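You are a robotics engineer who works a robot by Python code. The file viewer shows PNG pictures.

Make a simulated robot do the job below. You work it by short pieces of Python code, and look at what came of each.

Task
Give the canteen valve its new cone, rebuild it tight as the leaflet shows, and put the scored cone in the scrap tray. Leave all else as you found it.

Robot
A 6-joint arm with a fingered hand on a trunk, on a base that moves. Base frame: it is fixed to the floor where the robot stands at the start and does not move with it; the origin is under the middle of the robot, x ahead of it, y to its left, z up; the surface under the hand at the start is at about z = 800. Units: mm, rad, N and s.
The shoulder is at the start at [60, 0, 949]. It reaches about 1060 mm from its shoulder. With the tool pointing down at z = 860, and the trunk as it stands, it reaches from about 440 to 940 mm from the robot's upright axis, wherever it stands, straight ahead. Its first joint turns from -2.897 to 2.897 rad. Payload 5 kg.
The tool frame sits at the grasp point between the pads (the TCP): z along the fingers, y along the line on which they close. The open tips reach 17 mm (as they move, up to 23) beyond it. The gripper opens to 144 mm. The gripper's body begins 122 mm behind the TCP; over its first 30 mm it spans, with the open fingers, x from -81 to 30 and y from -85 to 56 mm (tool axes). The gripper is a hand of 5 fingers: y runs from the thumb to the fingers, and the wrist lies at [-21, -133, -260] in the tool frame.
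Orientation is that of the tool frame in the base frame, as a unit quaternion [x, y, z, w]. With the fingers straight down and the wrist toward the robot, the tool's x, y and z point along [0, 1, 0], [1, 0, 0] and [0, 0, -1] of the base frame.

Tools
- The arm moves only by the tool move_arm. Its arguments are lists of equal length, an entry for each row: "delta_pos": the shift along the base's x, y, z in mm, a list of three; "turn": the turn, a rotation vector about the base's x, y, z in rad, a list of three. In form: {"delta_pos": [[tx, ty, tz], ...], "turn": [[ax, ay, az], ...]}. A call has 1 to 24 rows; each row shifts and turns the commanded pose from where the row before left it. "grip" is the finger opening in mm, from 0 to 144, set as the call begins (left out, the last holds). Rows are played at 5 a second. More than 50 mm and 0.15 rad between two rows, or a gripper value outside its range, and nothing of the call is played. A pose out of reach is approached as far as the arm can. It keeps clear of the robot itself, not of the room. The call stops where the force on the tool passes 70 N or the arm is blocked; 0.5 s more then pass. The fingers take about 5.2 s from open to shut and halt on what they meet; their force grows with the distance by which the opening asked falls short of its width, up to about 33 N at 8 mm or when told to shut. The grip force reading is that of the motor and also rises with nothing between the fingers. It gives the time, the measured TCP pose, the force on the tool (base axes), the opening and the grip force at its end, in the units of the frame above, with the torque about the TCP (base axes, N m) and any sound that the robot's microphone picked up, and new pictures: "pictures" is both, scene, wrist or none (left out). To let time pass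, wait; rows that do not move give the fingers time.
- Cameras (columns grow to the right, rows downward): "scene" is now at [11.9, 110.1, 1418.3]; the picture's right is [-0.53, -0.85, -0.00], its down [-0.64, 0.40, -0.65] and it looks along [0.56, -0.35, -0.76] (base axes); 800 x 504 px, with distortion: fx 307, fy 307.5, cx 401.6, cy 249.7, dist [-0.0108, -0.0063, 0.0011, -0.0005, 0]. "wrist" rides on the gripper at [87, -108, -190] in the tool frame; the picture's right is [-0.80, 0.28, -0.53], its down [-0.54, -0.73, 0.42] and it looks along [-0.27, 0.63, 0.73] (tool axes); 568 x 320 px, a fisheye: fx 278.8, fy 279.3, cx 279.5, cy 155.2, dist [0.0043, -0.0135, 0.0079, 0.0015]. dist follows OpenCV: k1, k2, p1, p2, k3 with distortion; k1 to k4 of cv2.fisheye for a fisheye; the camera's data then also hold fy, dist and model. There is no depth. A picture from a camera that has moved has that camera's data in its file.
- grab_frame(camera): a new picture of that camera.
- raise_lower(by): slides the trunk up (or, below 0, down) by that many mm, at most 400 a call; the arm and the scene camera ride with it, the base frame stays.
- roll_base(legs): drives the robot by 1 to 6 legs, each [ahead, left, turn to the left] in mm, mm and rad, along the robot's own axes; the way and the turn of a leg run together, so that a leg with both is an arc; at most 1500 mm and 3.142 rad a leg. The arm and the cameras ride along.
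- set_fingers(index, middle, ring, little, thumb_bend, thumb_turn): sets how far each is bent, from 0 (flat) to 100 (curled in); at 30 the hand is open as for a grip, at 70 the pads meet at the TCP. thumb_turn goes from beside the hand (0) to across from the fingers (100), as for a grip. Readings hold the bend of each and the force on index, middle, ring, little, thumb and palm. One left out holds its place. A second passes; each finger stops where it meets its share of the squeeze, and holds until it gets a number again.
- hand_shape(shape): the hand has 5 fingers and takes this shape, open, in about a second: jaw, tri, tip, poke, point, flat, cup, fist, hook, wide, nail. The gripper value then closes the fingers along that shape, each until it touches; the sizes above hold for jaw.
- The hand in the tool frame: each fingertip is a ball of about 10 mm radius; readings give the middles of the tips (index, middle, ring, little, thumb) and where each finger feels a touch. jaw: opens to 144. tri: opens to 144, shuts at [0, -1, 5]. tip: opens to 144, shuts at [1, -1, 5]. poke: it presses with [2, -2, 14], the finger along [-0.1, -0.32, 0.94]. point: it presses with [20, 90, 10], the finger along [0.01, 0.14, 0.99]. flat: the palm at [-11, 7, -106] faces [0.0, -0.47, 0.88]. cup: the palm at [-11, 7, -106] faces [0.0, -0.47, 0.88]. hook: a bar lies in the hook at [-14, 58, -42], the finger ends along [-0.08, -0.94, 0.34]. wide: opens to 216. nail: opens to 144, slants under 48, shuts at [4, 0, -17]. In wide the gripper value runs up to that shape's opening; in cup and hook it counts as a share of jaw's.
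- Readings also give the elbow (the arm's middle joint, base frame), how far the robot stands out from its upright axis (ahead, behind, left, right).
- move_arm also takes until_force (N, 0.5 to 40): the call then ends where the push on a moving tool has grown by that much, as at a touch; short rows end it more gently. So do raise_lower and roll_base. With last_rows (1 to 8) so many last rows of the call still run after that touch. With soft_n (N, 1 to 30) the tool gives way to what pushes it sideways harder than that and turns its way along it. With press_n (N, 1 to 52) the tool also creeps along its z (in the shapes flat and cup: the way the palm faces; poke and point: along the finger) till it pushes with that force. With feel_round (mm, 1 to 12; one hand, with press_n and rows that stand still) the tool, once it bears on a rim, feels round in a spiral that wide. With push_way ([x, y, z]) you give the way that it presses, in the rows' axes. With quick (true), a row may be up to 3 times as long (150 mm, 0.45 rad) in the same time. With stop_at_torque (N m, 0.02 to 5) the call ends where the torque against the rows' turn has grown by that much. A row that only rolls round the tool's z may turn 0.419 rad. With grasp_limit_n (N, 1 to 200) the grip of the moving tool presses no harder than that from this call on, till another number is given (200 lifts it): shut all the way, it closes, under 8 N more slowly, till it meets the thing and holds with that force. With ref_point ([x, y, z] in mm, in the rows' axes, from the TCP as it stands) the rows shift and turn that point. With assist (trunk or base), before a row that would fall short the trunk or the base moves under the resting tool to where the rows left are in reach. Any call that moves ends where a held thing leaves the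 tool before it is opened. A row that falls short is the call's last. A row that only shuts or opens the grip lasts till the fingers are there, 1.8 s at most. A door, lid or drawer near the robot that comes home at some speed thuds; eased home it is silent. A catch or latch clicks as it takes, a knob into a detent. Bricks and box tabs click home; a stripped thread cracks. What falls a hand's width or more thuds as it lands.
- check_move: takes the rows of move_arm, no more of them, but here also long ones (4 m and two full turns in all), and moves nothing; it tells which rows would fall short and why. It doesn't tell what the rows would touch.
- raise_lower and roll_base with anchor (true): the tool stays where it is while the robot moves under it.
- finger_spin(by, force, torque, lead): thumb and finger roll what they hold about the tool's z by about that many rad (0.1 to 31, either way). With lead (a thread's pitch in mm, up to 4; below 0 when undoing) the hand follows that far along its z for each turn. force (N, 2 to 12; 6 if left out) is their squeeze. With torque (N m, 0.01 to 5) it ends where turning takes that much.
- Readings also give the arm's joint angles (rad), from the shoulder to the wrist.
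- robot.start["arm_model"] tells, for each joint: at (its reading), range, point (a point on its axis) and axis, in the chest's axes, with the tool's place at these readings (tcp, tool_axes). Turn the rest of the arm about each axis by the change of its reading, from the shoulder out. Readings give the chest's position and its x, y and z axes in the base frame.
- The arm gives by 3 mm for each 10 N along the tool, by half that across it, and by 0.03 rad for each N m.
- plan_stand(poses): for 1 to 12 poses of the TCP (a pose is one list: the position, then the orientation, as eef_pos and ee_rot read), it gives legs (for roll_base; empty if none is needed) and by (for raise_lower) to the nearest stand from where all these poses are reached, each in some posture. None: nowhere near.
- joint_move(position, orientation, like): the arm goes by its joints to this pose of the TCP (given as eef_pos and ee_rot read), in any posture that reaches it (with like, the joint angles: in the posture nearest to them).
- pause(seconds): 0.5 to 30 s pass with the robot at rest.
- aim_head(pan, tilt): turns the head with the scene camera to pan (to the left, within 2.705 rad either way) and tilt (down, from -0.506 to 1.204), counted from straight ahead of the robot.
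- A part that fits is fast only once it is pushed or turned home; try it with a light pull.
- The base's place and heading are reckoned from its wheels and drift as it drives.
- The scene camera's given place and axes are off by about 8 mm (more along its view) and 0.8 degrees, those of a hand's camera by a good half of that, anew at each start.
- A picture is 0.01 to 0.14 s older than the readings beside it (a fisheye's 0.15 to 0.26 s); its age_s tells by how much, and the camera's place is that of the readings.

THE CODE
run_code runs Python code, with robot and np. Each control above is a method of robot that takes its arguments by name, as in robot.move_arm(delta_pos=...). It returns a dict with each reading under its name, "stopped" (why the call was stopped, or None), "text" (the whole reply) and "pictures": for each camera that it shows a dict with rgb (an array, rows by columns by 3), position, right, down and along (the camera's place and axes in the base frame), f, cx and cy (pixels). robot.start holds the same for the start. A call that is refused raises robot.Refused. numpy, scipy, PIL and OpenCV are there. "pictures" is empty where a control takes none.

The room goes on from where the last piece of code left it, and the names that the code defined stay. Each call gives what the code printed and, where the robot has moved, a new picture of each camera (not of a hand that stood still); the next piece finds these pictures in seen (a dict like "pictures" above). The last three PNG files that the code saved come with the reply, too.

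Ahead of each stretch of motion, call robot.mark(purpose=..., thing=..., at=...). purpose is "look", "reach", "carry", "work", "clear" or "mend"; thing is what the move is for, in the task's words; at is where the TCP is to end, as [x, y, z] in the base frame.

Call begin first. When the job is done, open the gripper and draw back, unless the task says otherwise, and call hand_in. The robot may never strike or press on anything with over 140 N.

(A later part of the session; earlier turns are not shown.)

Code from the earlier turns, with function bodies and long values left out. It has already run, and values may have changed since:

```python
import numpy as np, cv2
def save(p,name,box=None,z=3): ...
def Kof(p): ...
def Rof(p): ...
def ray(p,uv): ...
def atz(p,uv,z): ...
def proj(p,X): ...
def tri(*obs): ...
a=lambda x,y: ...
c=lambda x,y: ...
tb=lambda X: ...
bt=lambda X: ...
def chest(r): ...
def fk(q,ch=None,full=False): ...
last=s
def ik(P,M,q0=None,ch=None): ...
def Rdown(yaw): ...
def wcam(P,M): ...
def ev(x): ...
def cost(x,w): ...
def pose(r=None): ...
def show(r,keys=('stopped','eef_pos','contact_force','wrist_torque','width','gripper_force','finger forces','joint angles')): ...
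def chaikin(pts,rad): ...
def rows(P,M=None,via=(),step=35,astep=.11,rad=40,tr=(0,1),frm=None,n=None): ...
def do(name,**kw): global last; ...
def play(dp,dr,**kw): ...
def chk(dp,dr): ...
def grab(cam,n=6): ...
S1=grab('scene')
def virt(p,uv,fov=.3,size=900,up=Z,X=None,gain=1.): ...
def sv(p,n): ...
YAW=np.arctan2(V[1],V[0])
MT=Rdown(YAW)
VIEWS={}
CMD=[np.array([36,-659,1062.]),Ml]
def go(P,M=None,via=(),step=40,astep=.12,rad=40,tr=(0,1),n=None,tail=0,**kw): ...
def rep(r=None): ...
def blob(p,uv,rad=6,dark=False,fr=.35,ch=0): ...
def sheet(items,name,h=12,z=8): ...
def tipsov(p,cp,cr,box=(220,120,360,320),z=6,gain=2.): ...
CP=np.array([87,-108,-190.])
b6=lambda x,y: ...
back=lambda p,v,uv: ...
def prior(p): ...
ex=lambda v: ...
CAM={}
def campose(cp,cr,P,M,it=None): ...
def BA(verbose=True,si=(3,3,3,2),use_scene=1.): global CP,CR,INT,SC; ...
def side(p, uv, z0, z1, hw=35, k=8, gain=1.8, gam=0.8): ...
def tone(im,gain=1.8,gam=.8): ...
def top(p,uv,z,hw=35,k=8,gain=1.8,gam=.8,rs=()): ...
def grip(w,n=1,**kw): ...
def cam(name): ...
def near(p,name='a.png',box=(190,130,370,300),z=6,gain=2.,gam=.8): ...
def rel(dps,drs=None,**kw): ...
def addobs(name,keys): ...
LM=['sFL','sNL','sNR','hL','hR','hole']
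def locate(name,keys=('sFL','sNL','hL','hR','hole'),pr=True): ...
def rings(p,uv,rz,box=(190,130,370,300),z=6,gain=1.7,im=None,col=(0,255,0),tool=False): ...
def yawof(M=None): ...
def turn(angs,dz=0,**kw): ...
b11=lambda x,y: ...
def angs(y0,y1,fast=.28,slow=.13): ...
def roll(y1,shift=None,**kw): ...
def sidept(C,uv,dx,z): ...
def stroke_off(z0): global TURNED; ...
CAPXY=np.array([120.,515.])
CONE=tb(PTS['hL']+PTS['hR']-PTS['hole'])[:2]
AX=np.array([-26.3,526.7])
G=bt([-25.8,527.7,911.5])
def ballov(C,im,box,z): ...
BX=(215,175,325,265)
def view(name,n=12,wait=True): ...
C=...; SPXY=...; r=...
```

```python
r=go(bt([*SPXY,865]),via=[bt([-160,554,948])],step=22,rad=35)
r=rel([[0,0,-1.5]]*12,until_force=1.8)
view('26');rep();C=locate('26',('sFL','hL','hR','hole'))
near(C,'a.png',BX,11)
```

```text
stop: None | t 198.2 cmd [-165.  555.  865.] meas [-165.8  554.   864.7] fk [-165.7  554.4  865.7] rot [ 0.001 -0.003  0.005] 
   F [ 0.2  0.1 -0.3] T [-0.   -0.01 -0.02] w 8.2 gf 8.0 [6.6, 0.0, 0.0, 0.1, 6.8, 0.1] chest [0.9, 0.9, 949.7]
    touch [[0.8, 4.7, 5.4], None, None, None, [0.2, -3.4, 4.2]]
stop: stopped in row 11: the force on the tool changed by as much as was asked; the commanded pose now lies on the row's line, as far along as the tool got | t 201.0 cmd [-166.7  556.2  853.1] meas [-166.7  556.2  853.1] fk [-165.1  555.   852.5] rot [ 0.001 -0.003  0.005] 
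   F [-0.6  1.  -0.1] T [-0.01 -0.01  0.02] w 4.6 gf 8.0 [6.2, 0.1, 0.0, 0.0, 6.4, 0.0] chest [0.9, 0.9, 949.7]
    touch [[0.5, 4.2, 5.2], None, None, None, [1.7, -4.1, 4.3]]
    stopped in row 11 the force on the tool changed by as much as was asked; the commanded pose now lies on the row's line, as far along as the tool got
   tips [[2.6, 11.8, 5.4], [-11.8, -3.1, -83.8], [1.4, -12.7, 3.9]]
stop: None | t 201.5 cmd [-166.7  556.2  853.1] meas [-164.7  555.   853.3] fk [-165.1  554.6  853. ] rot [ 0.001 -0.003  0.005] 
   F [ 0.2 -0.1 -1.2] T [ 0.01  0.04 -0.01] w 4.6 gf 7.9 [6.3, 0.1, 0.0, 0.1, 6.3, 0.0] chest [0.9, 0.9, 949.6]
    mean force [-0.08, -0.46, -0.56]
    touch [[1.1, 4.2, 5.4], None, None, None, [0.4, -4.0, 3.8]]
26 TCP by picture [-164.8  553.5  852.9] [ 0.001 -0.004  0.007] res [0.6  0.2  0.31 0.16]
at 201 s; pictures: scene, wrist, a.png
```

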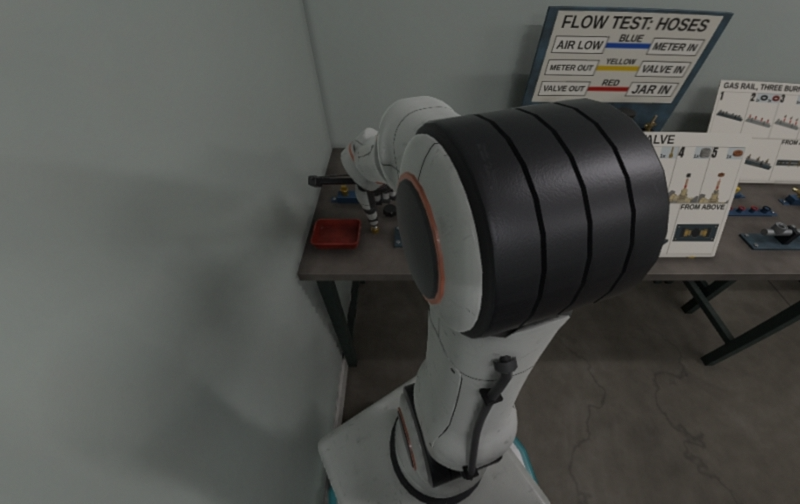

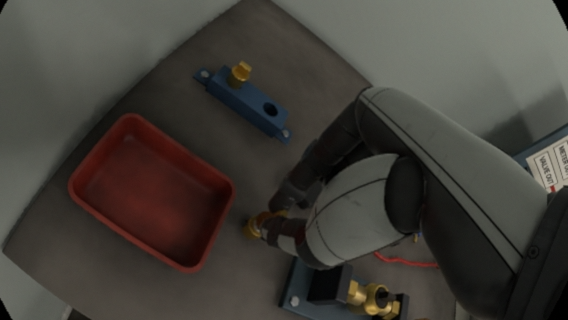

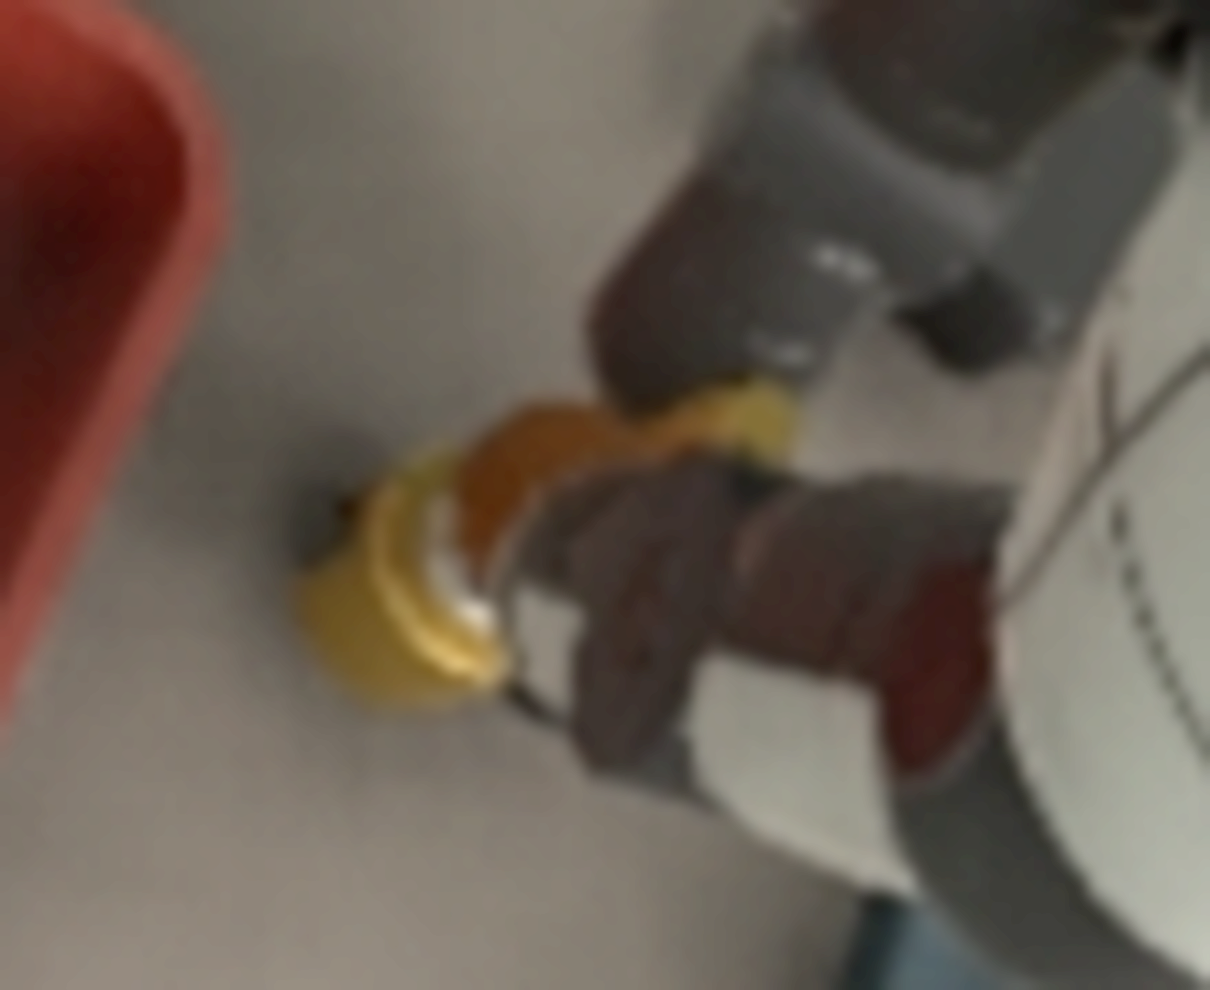

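```python
CMD[0]=bt([*SPXY,853.])
robot.mark(purpose='clear',thing='valve spindle',at=bt([*SPXY,895]).tolist())
r=grip(22)
view('27');C=locate('27',('sFL','hL','hR','hole'))
sv(np.hstack([side(C,[-165.8,553],780,880,hw=20,k=10),side(C,AX,800,900,hw=20,k=10,gain=2.5),side(C,CONE,780,880,hw=20,k=10)]),'a.png')
near(C,'b.png',BX,11)
```

```text
stop: None | t 203.0 cmd [-165.  555.  853.] meas [-165.7  554.8  850.4] fk [-165.5  554.9  852.2] rot [ 0.001 -0.003  0.005] 
   F [ 0.5  0.5 -0.8] T [ 0.02  0.02 -0.01] w 22.4 gf 0.0 [0.0, 0.1, 0.0, 0.0, 0.0, 0.0] chest [0.9, 0.9, 949.7]
    mean force [0.06, 0.31, 0.3]
   tips [[0.9, 20.5, 6.0], [-12.0, -6.5, -70.0], [-1.0, -22.1, 4.0]]
27 TCP by picture [-163.8  556.3  851.1] [-0.002 -0.006  0.011] res [2.53 0.21 0.44 0.18]
at 204 s; pictures: scene, wrist, a.png, b.png
```

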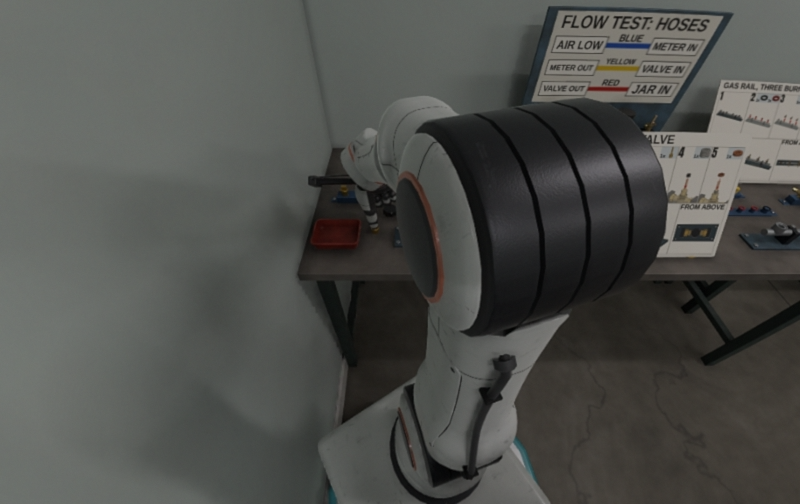

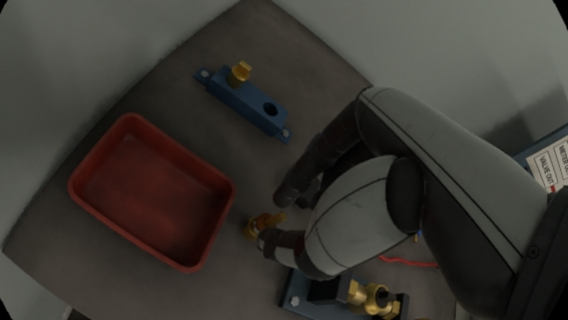

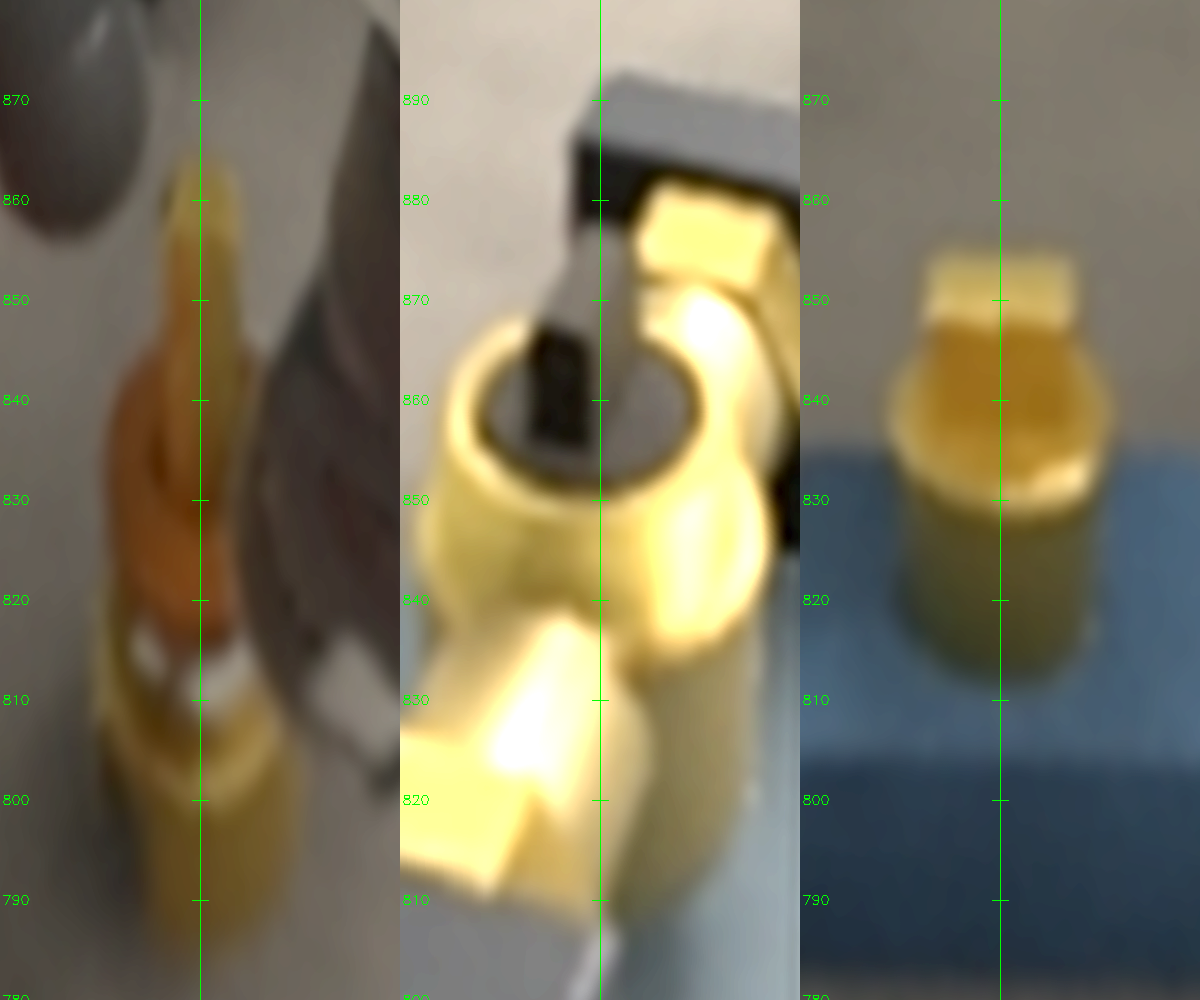

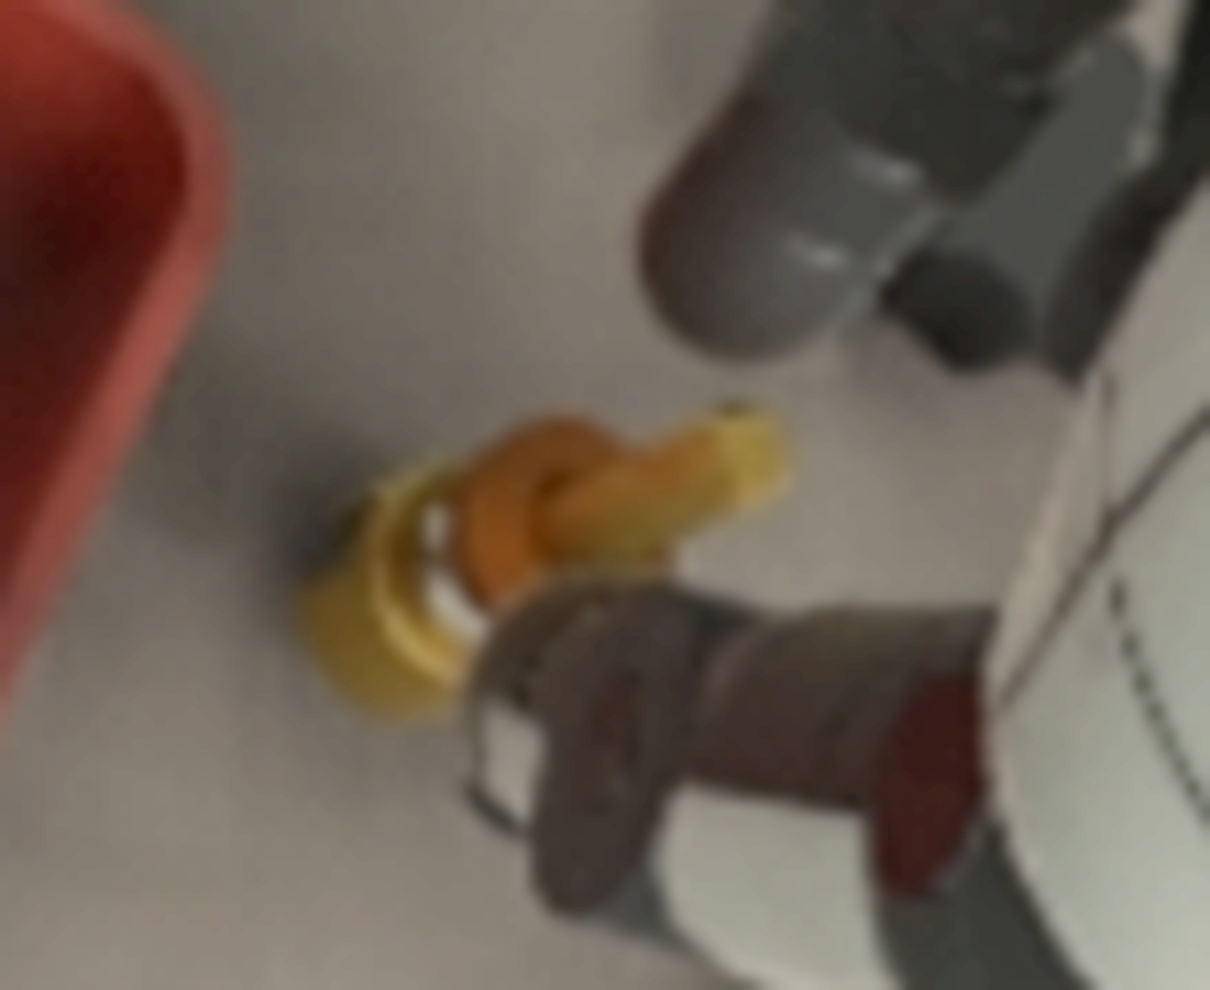

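```python
for v in('26','27'): C=locate(v,('sNL','hL','hR','hole'))
bx=lambda x,y:np.array([BX[0]+(x+.5)/11-.5,BX[1]+(y+.5)/11-.5])
print('spindle top',tb(atz(C,bx(748,450),859.5)))
for n_,uv in dict(a=(130,112),b=(238,186),c=(193,276),d=(66,186)).items(): print('tray',tb(atz(C,uv,830)))
G=bt([-25.6,527.6,879])
robot.mark(purpose='reach',thing='scored cone',at=bt([-25.6,527.6,874]).tolist())
r=go(G,via=[bt([*SPXY,903]),bt([-25.6,527.6,903])],step=22,rad=22)
view('28');rep();C=locate('28',LM)
sv(ballov(C,rings(C,AX,[(12,858)],box=BX,z=11,gain=2.2),BX,11),'a.png')
sv(np.hstack([top(CAM['27'],AX,871,hw=20,k=14,gain=2.5),top(C,AX,871,hw=20,k=14,gain=2.5),top(C,[-165.8,553],859.5,hw=20,k=14,gain=1.8)]),'b.png')
```

```text
26 TCP by picture [-164.9  555.1  851.6] [ 0.001 -0.004  0.006] res [0.14 0.06 0.02 0.05]
27 TCP by picture [-164.6  555.1  851. ] [ 0.001 -0.004  0.006] res [0.09 0.1  0.08 0.14]
spindle top [-166.693  551.835  859.5  ]
tray [-321.306  571.31   830.   ]
tray [-203.732  570.805  830.   ]
tray [-206.558  480.533  830.   ]
tray [-324.054  485.723  830.   ]
stop: None | t 206.5 cmd [-25.6 527.6 879. ] meas [-25.4 527.9 876.9] fk [-26.9 527.2 878.5] rot [ 0.001 -0.003  0.005] 
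   F [-0.3 -0.4  0.6] T [ 0.   -0.02 -0.04] w 22.5 gf 0.1 [0.0, 0.0, 0.1, 0.0, 0.0, 0.0] chest [0.6, 0.7, 949.7]
stop: None | t 207.0 cmd [-25.6 527.6 879. ] meas [-25.4 527.9 877.2] fk [-26.6 527.4 878.5] rot [ 0.001 -0.003  0.005] 
   F [-0.7 -1.1  0.1] T [-0.01  0.01  0.02] w 22.5 gf 0.1 [0.0, 0.0, 0.0, 0.1, 0.0, 0.0] chest [0.6, 0.7, 949.7]
    mean force [-0.11, -0.16, 0.35]
28 TCP by picture [-25.3 527.5 877.1] [ 0.002 -0.005  0.005] res [0.19 0.15 0.1  1.52 0.34 0.28]
at 207 s; pictures: scene, wrist, a.png, b.png
```

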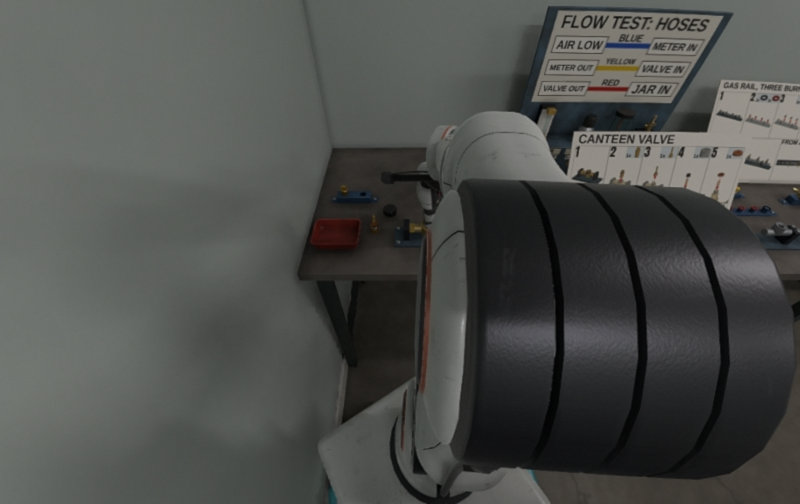

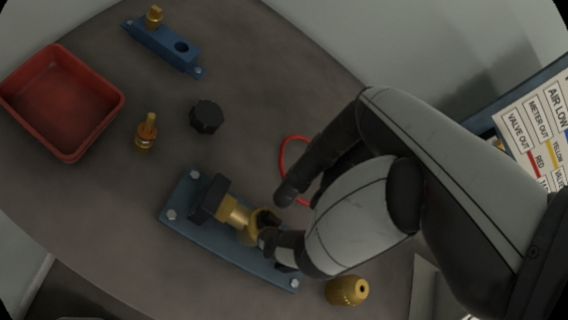

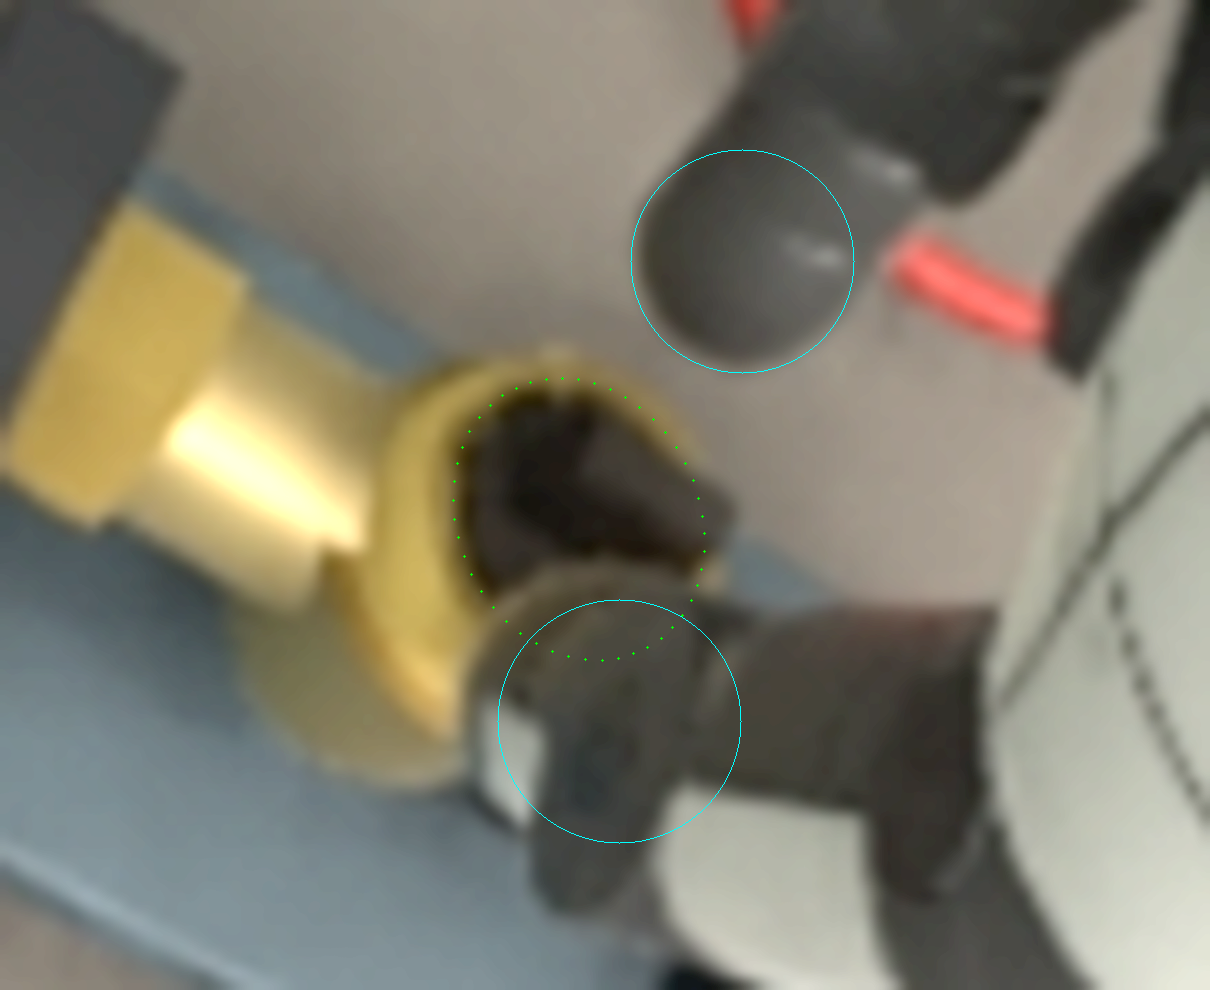

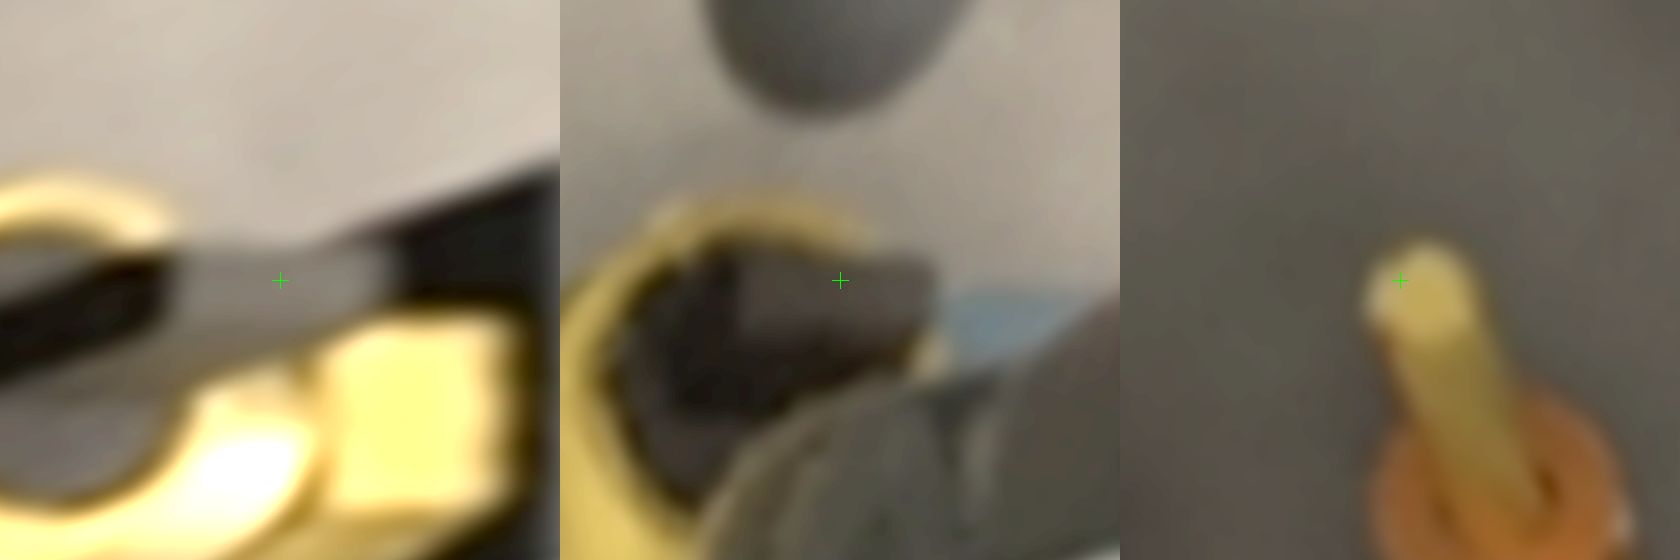

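```python
r=rel([[0,-.3,0],[0,-.3,0]]+[[0,0,-1]]*9,grip=13,until_force=2)
view('29');rep();C=locate('29',('sFL','sNL','sNR','hR','hole'))
sv(ballov(C,rings(C,AX,[(12,858)],box=BX,z=11,gain=2.2),BX,11),'a.png')
```

```text
stop: stopped in row 10: the force on the tool changed by as much as was asked; the commanded pose now lies on the row's line, as far along as the tool got | t 210.4 cmd [-25.3 526.7 872.4] meas [-25.3 526.7 872.4] fk [-25.1 527.1 872.7] rot [ 0.003 -0.004  0.005] 
   F [-0.1 -0.4  2.7] T [ 0.03 -0.01  0.  ] w 12.4 gf 8.4 [4.9, 0.0, 0.1, 0.1, 4.7, 0.1] chest [0.5, 0.7, 949.7]
    touch [[-0.9, 11.8, 14.1], None, None, None, [0.7, -6.1, 6.8]]
    stopped in row 10 the force on the tool changed by as much as was asked; the commanded pose now lies on the row's line, as far along as the tool got
   tips [[2.8, 13.0, 4.8], [-11.7, -6.6, -71.3], [1.5, -12.7, 3.1]]
stop: None | t 210.9 cmd [-25.3 526.7 872.4] meas [-24.5 527.8 872.3] fk [-25.3 526.6 873.7] rot [ 0.003 -0.004  0.005] 
   F [ 0.2 -0.5  3.1] T [0.   0.04 0.01] w 10.0 gf 0.4 [2.2, 0.0, 0.0, 0.1, 1.1, 0.0] chest [0.4, 0.8, 949.7]
    mean force [0.07, 0.07, 1.97]
    touch [[2.0, 13.5, 15.0], None, None, None, [-0.6, -12.2, 13.3]]
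29 TCP by picture [-24.6 526.7 872.3] [ 0.002 -0.004  0.005] res [0.27 0.21 0.15 0.07 0.09]
at 211 s; pictures: scene, wrist, a.png
```

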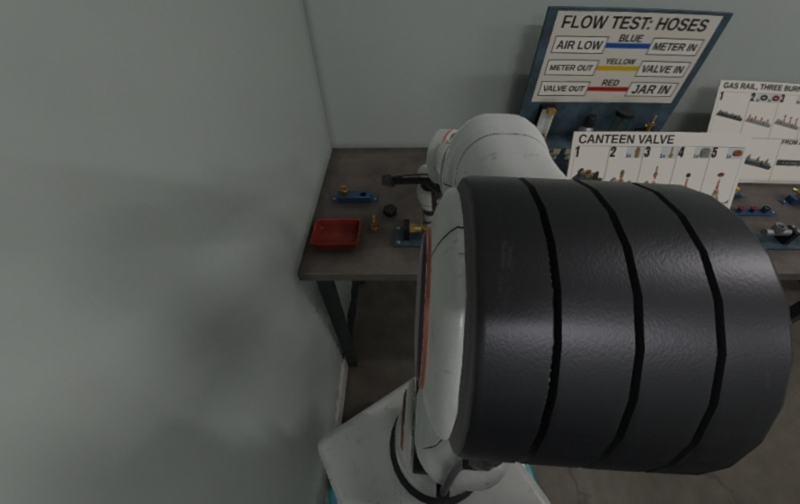

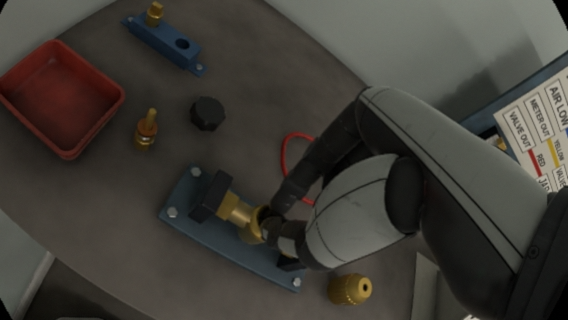

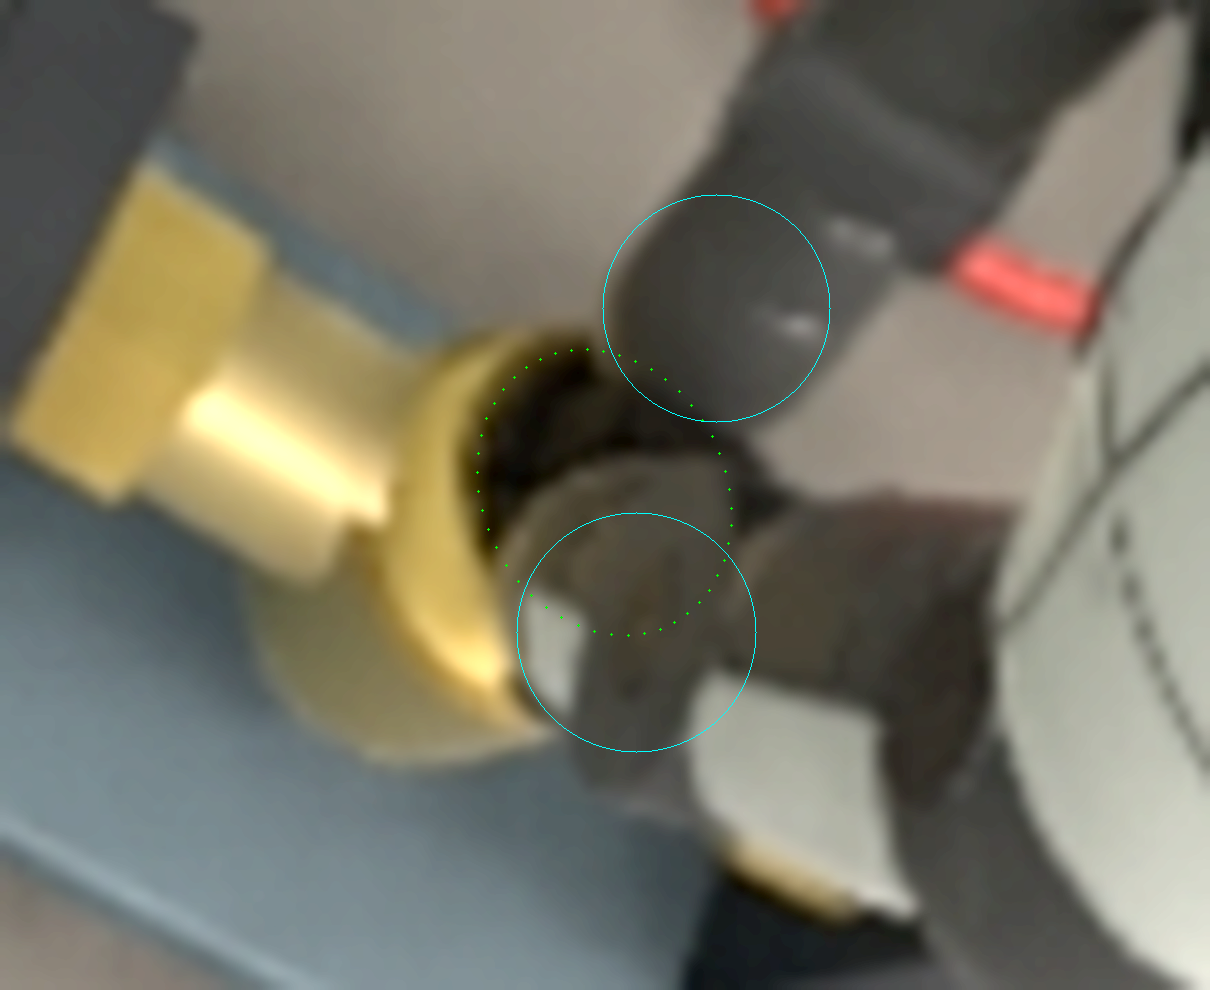

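```python
CMD[0]=bt([-25.6,527.0,872.5])
r=rel([[0,0,.7],[0,0,0],[0,0,0],[0,0,0],[0,0,0]],grip=0,grasp_limit_n=10)
TRAY=np.array([-252.,527.])
if last['finger forces'][0]>4 and last['finger forces'][4]>4:
    robot.mark(purpose='carry',thing='scored cone',at=bt([*TRAY,855]).tolist())
    r=rel([[0,0,1],[0,0,1.5],[0,0,2.5]]+[[0,0,4.5]]*10,until_force=8)
view('30');rep();C=locate('30',('sFL','sNL','sNR','hR','hole'))
sv(rings(C,AX,[(12,858)],box=BX,z=11,gain=2.2),'a.png')
```

```text
stop: None | t 212.3 cmd [-25.6 527.  873.2] meas [-26.4 526.5 872.2] fk [-26.1 526.6 873.4] rot [ 0.003 -0.004  0.005] 
   F [1.9 0.6 2.1] T [ 0.12 -0.03  0.03] w 5.4 gf 10.1 [10.5, 0.1, 0.0, 0.0, 8.6, 0.0] chest [0.5, 0.7, 949.7]
    mean force [-0.62, -1.11, 1.97]
    touch [[-1.6, 11.9, 14.5], None, None, None, [0.1, -3.7, 5.8]]
   tips [[2.3, 12.3, 4.4], [-11.5, -4.2, -82.9], [-0.3, -11.9, 4.5]]
stop: None | t 215.4 cmd [-25.6 527.  923.2] meas [-25.3 527.4 923.2] fk [-26.6 527.2 923.9] rot [ 0.002 -0.001  0.005] 
   F [-0.4  0.  -0.8] T [-0.01 -0.02 -0.01] w 5.3 gf 10.4 [8.0, 0.0, 0.1, 0.0, 7.7, 0.1] chest [0.6, 0.7, 949.7]
    touch [[2.1, 5.1, 4.3], None, None, None, [-0.1, -2.7, 5.3]]
   tips [[2.3, 12.3, 4.4], [-11.5, -4.2, -82.9], [-0.3, -11.9, 4.5]]
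stop: None | t 215.9 cmd [-25.6 527.  923.2] meas [-25.9 526.6 921.6] fk [-26.7 526.1 923.2] rot [ 0.002 -0.001  0.005] 
   F [-0.  -0.1 -2. ] T [-0.02 -0.05  0.01] w 5.3 gf 10.6 [8.1, 0.0, 0.0, 0.1, 7.6, 0.0] chest [0.6, 0.7, 949.7]
    mean force [0.08, 0.59, -0.89]
    touch [[1.1, 5.0, 5.5], None, None, None, [0.2, -3.4, 5.2]]
30 TCP by picture [-25.3 526.3 921.8] [ 0.002 -0.003  0.006] res [0.23 0.13 0.08 0.19 0.13]
at 216 s; pictures: scene, wrist, a.png
```

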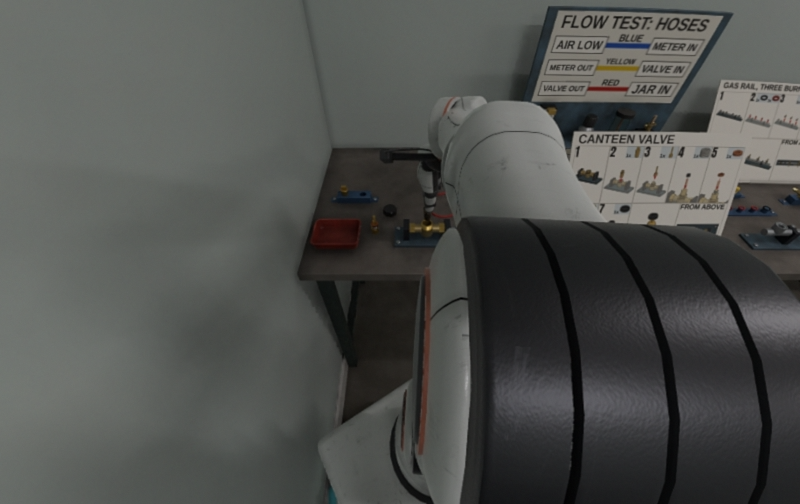

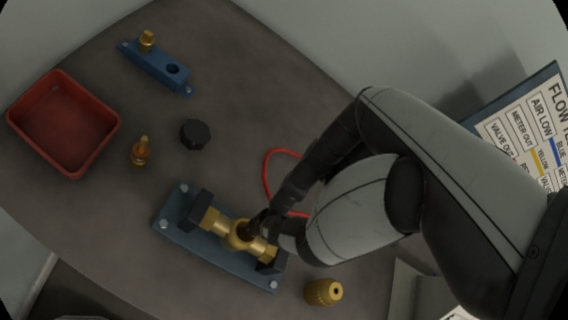

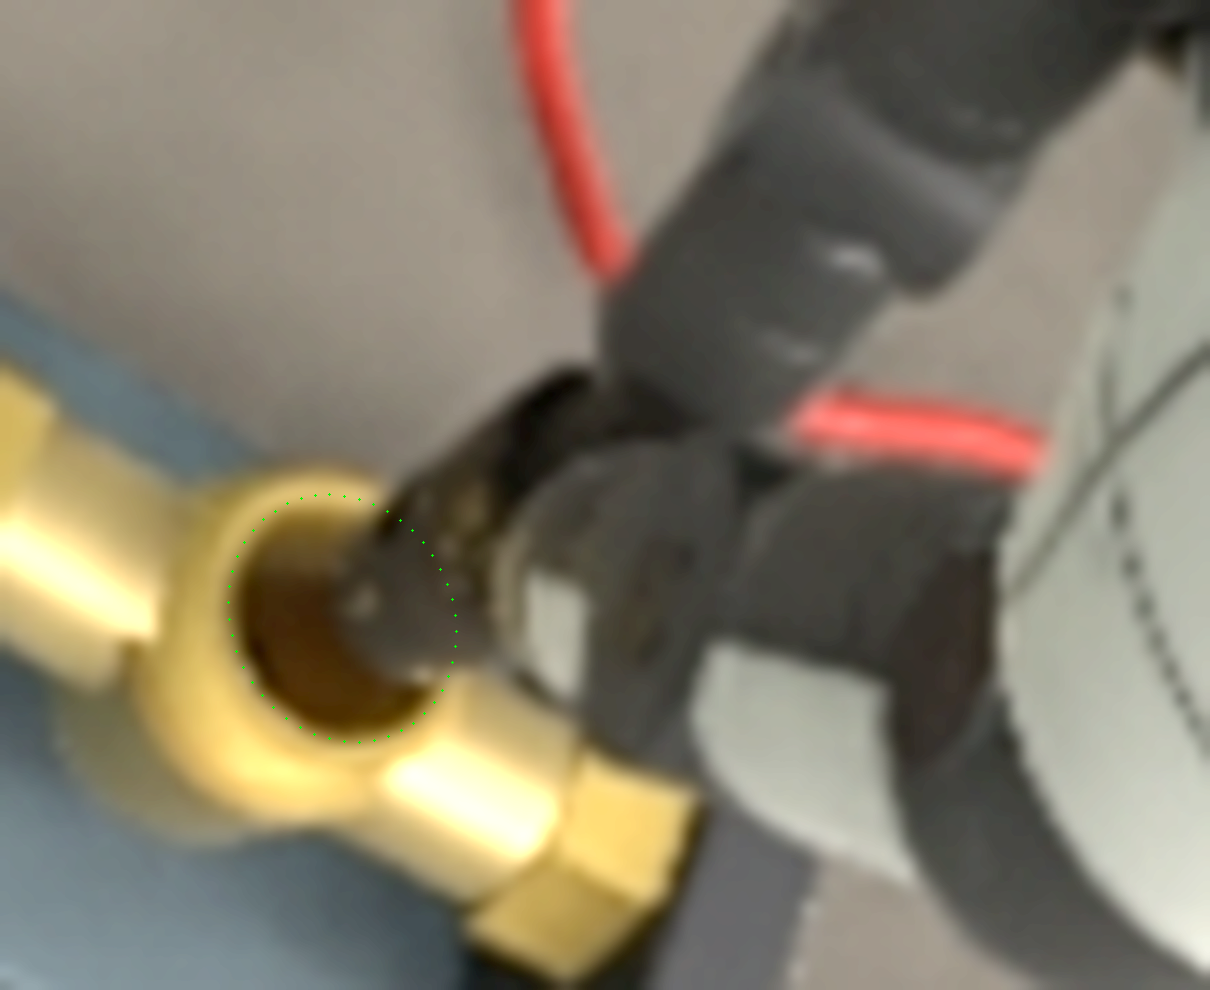

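```python
S4=grab('scene');SC4=dict(SC);SC4['rgb']=S4['rgb'];SC4['position']=SC['position']+S4['position']-S1['position']
near(S4,'a.png',(360,135,450,185),12,1.6);near(S1,'b.png',(300,320,380,440),8,2.2)
def atv(p,uv,v):
    d=tb(ray(p,uv));o=tb(p['position']);return o+d*(v-o[1])/d[1]
cp=tb(C['position']);print(cp,proj(SC4,C['position']),atv(SC4,(379,157),cp[1]))
for uv in[(348,362),(342,420)]: print('floor edge',tb(atz(SC,uv,0)))
print('corner line',[atv(SC,uv,1010) for uv in[(303,0),(318,80),(331,145)]])
# the line of the skirting from two cameras
def plane(p,a_,b_):
    n=np.cross(ray(p,a_),ray(p,b_));n=tb(n/np.linalg.norm(n));return n,n@tb(p['position'])
near(CAM['22'],'c.png',(0,130,100,210),10,2.)
for uv in[c(10,583),c(228,494)]: print('floor edge w',tb(atz(CAM['22'],uv,0)))
```

```text
[-117.209  415.233 1112.63 ] [387.216 162.08 ] [-130.716  415.233 1122.683]
floor edge [-339.668  491.447    0.   ]
floor edge [-340.353  251.193    0.   ]
corner line [array([-350.41 , 1010.   , 1231.684]), array([-351.234, 1010.   , 1025.965]), array([-349.57 , 1010.   ,  796.023])]
floor edge w [-362.531  146.044    0.   ]
floor edge w [-344.577  458.99     0.   ]
at 216 s; pictures: a.png, b.png, c.png
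```

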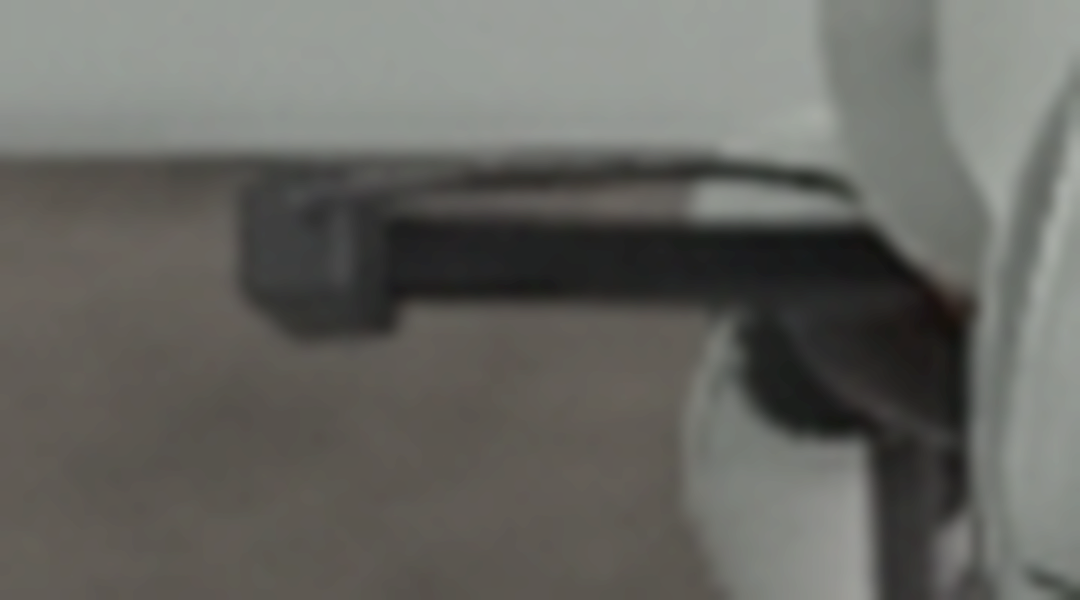

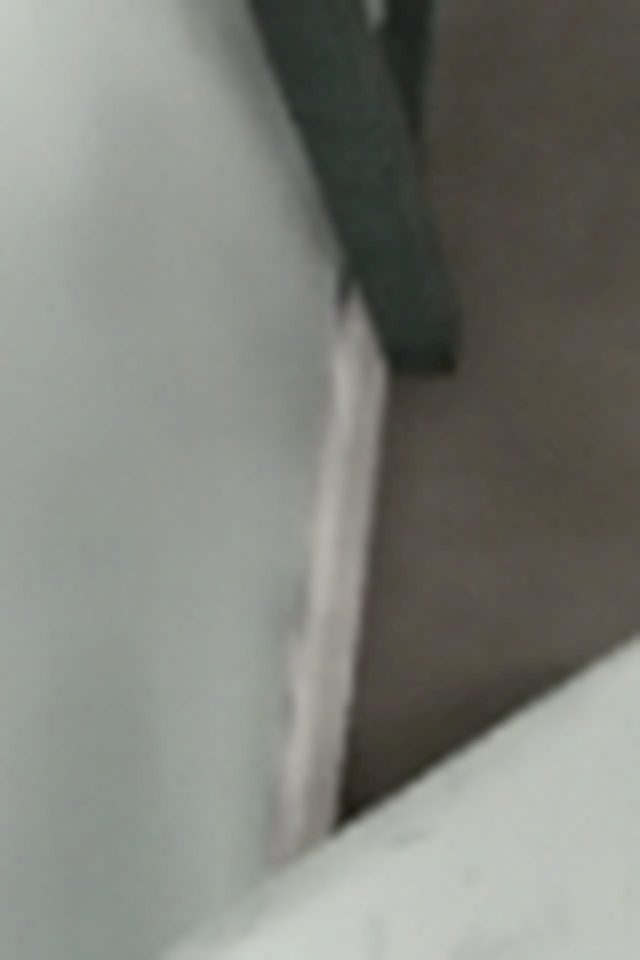

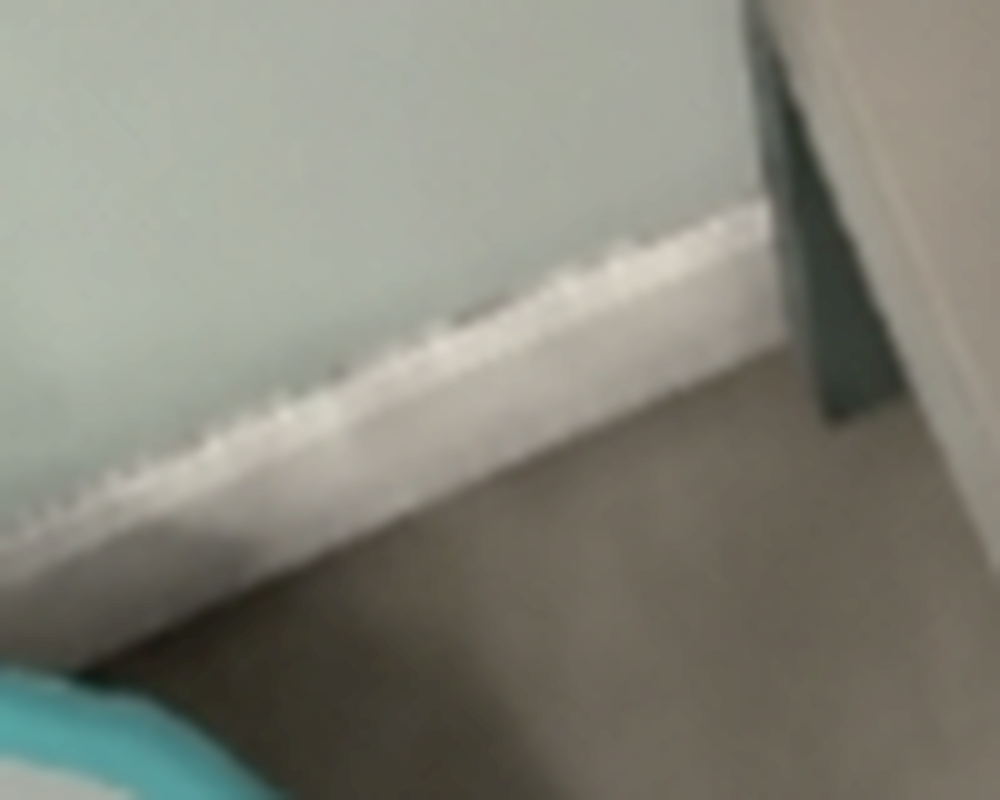

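```python
TRAY=np.array([-256.,524.]);Mtr=Rdown(YAW+.28)
print(tb(bt([*TRAY,865])+Mtr@CP));chk(*rows(bt([*TRAY,850]),Mtr,frm=tuple(CMD),via=[bt([-252,524,940])]))
robot.mark(purpose='carry',thing='scored cone',at=bt([*TRAY,853]).tolist())
r=go(bt([*TRAY,864]),Mtr,via=[bt([-252,524,945])],step=28,rad=45,tr=(0,.65))
r=rel([[0,0,-2.5]]*9,until_force=2)
view('31');rep();C=locate('31',('hL','hR','hole'))
save(C,'a.png')
```

```text
[-313.969  392.64  1056.285]
every row is in reach
fingertips at the last pose, as now bent (base frame): [[592.0, -61.0, 843.0], [573.0, -69.0, 931.0], [564.0, -92.0, 940.0], [559.0, -107.0, 948.0], [569.0, -56.0, 844.0]]
stop: None | t 219.0 cmd [-256.  524.  864.] meas [-256.8  523.9  863.9] fk [-255.8  522.5  864.3] rot [-0.002 -0.004  0.283] 
   F [-0.1  0.5 -0.3] T [-0.01  0.03 -0.02] w 5.3 gf 9.6 [8.0, 0.0, 0.0, 0.0, 7.8, 0.0] chest [0.9, 1.0, 949.7]
    touch [[2.4, 4.6, 5.5], None, None, None, [-0.2, -2.4, 5.4]]
stop: stopped in row 6: the force on the tool changed by as much as was asked; the commanded pose now lies on the row's line, as far along as the tool got | t 220.7 cmd [-257.6  523.1  853.1] meas [-257.6  523.1  853.1] fk [-257.1  522.8  853.8] rot [-0.002 -0.004  0.283] 
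   F [-0.2  0.5  0.5] T [-0.03 -0.03  0.01] w 5.4 gf 10.0 [8.6, 0.0, 0.0, 0.0, 8.6, 0.1] chest [0.9, 1.1, 949.6]
    touch [[2.4, 5.6, 4.6], None, None, None, [0.5, -3.1, 4.1]]
    stopped in row 6 the force on the tool changed by as much as was asked; the commanded pose now lies on the row's line, as far along as the tool got
   tips [[2.3, 12.3, 4.4], [-11.5, -4.2, -82.9], [-0.3, -11.9, 4.5]]
stop: None | t 221.2 cmd [-257.6  523.1  853.1] meas [-255.3  523.7  853.6] fk [-256.1  523.1  853.7] rot [-0.002 -0.004  0.283] 
   F [-0.4 -0.3 -0.8] T [-0.02 -0.04  0.  ] w 5.4 gf 9.9 [8.6, 0.0, 0.0, 0.1, 8.5, 0.1] chest [0.9, 1.1, 949.7]
    mean force [-0.02, 0.18, -0.54]
    touch [[2.1, 4.9, 4.5], None, None, None, [-0.1, -2.9, 4.9]]
31 TCP by picture [-256.5  525.3  851.5] [-0.002 -0.004  0.284] res [1.21 0.09 4.  ]
at 221 s; pictures: scene, wrist, a.png
```

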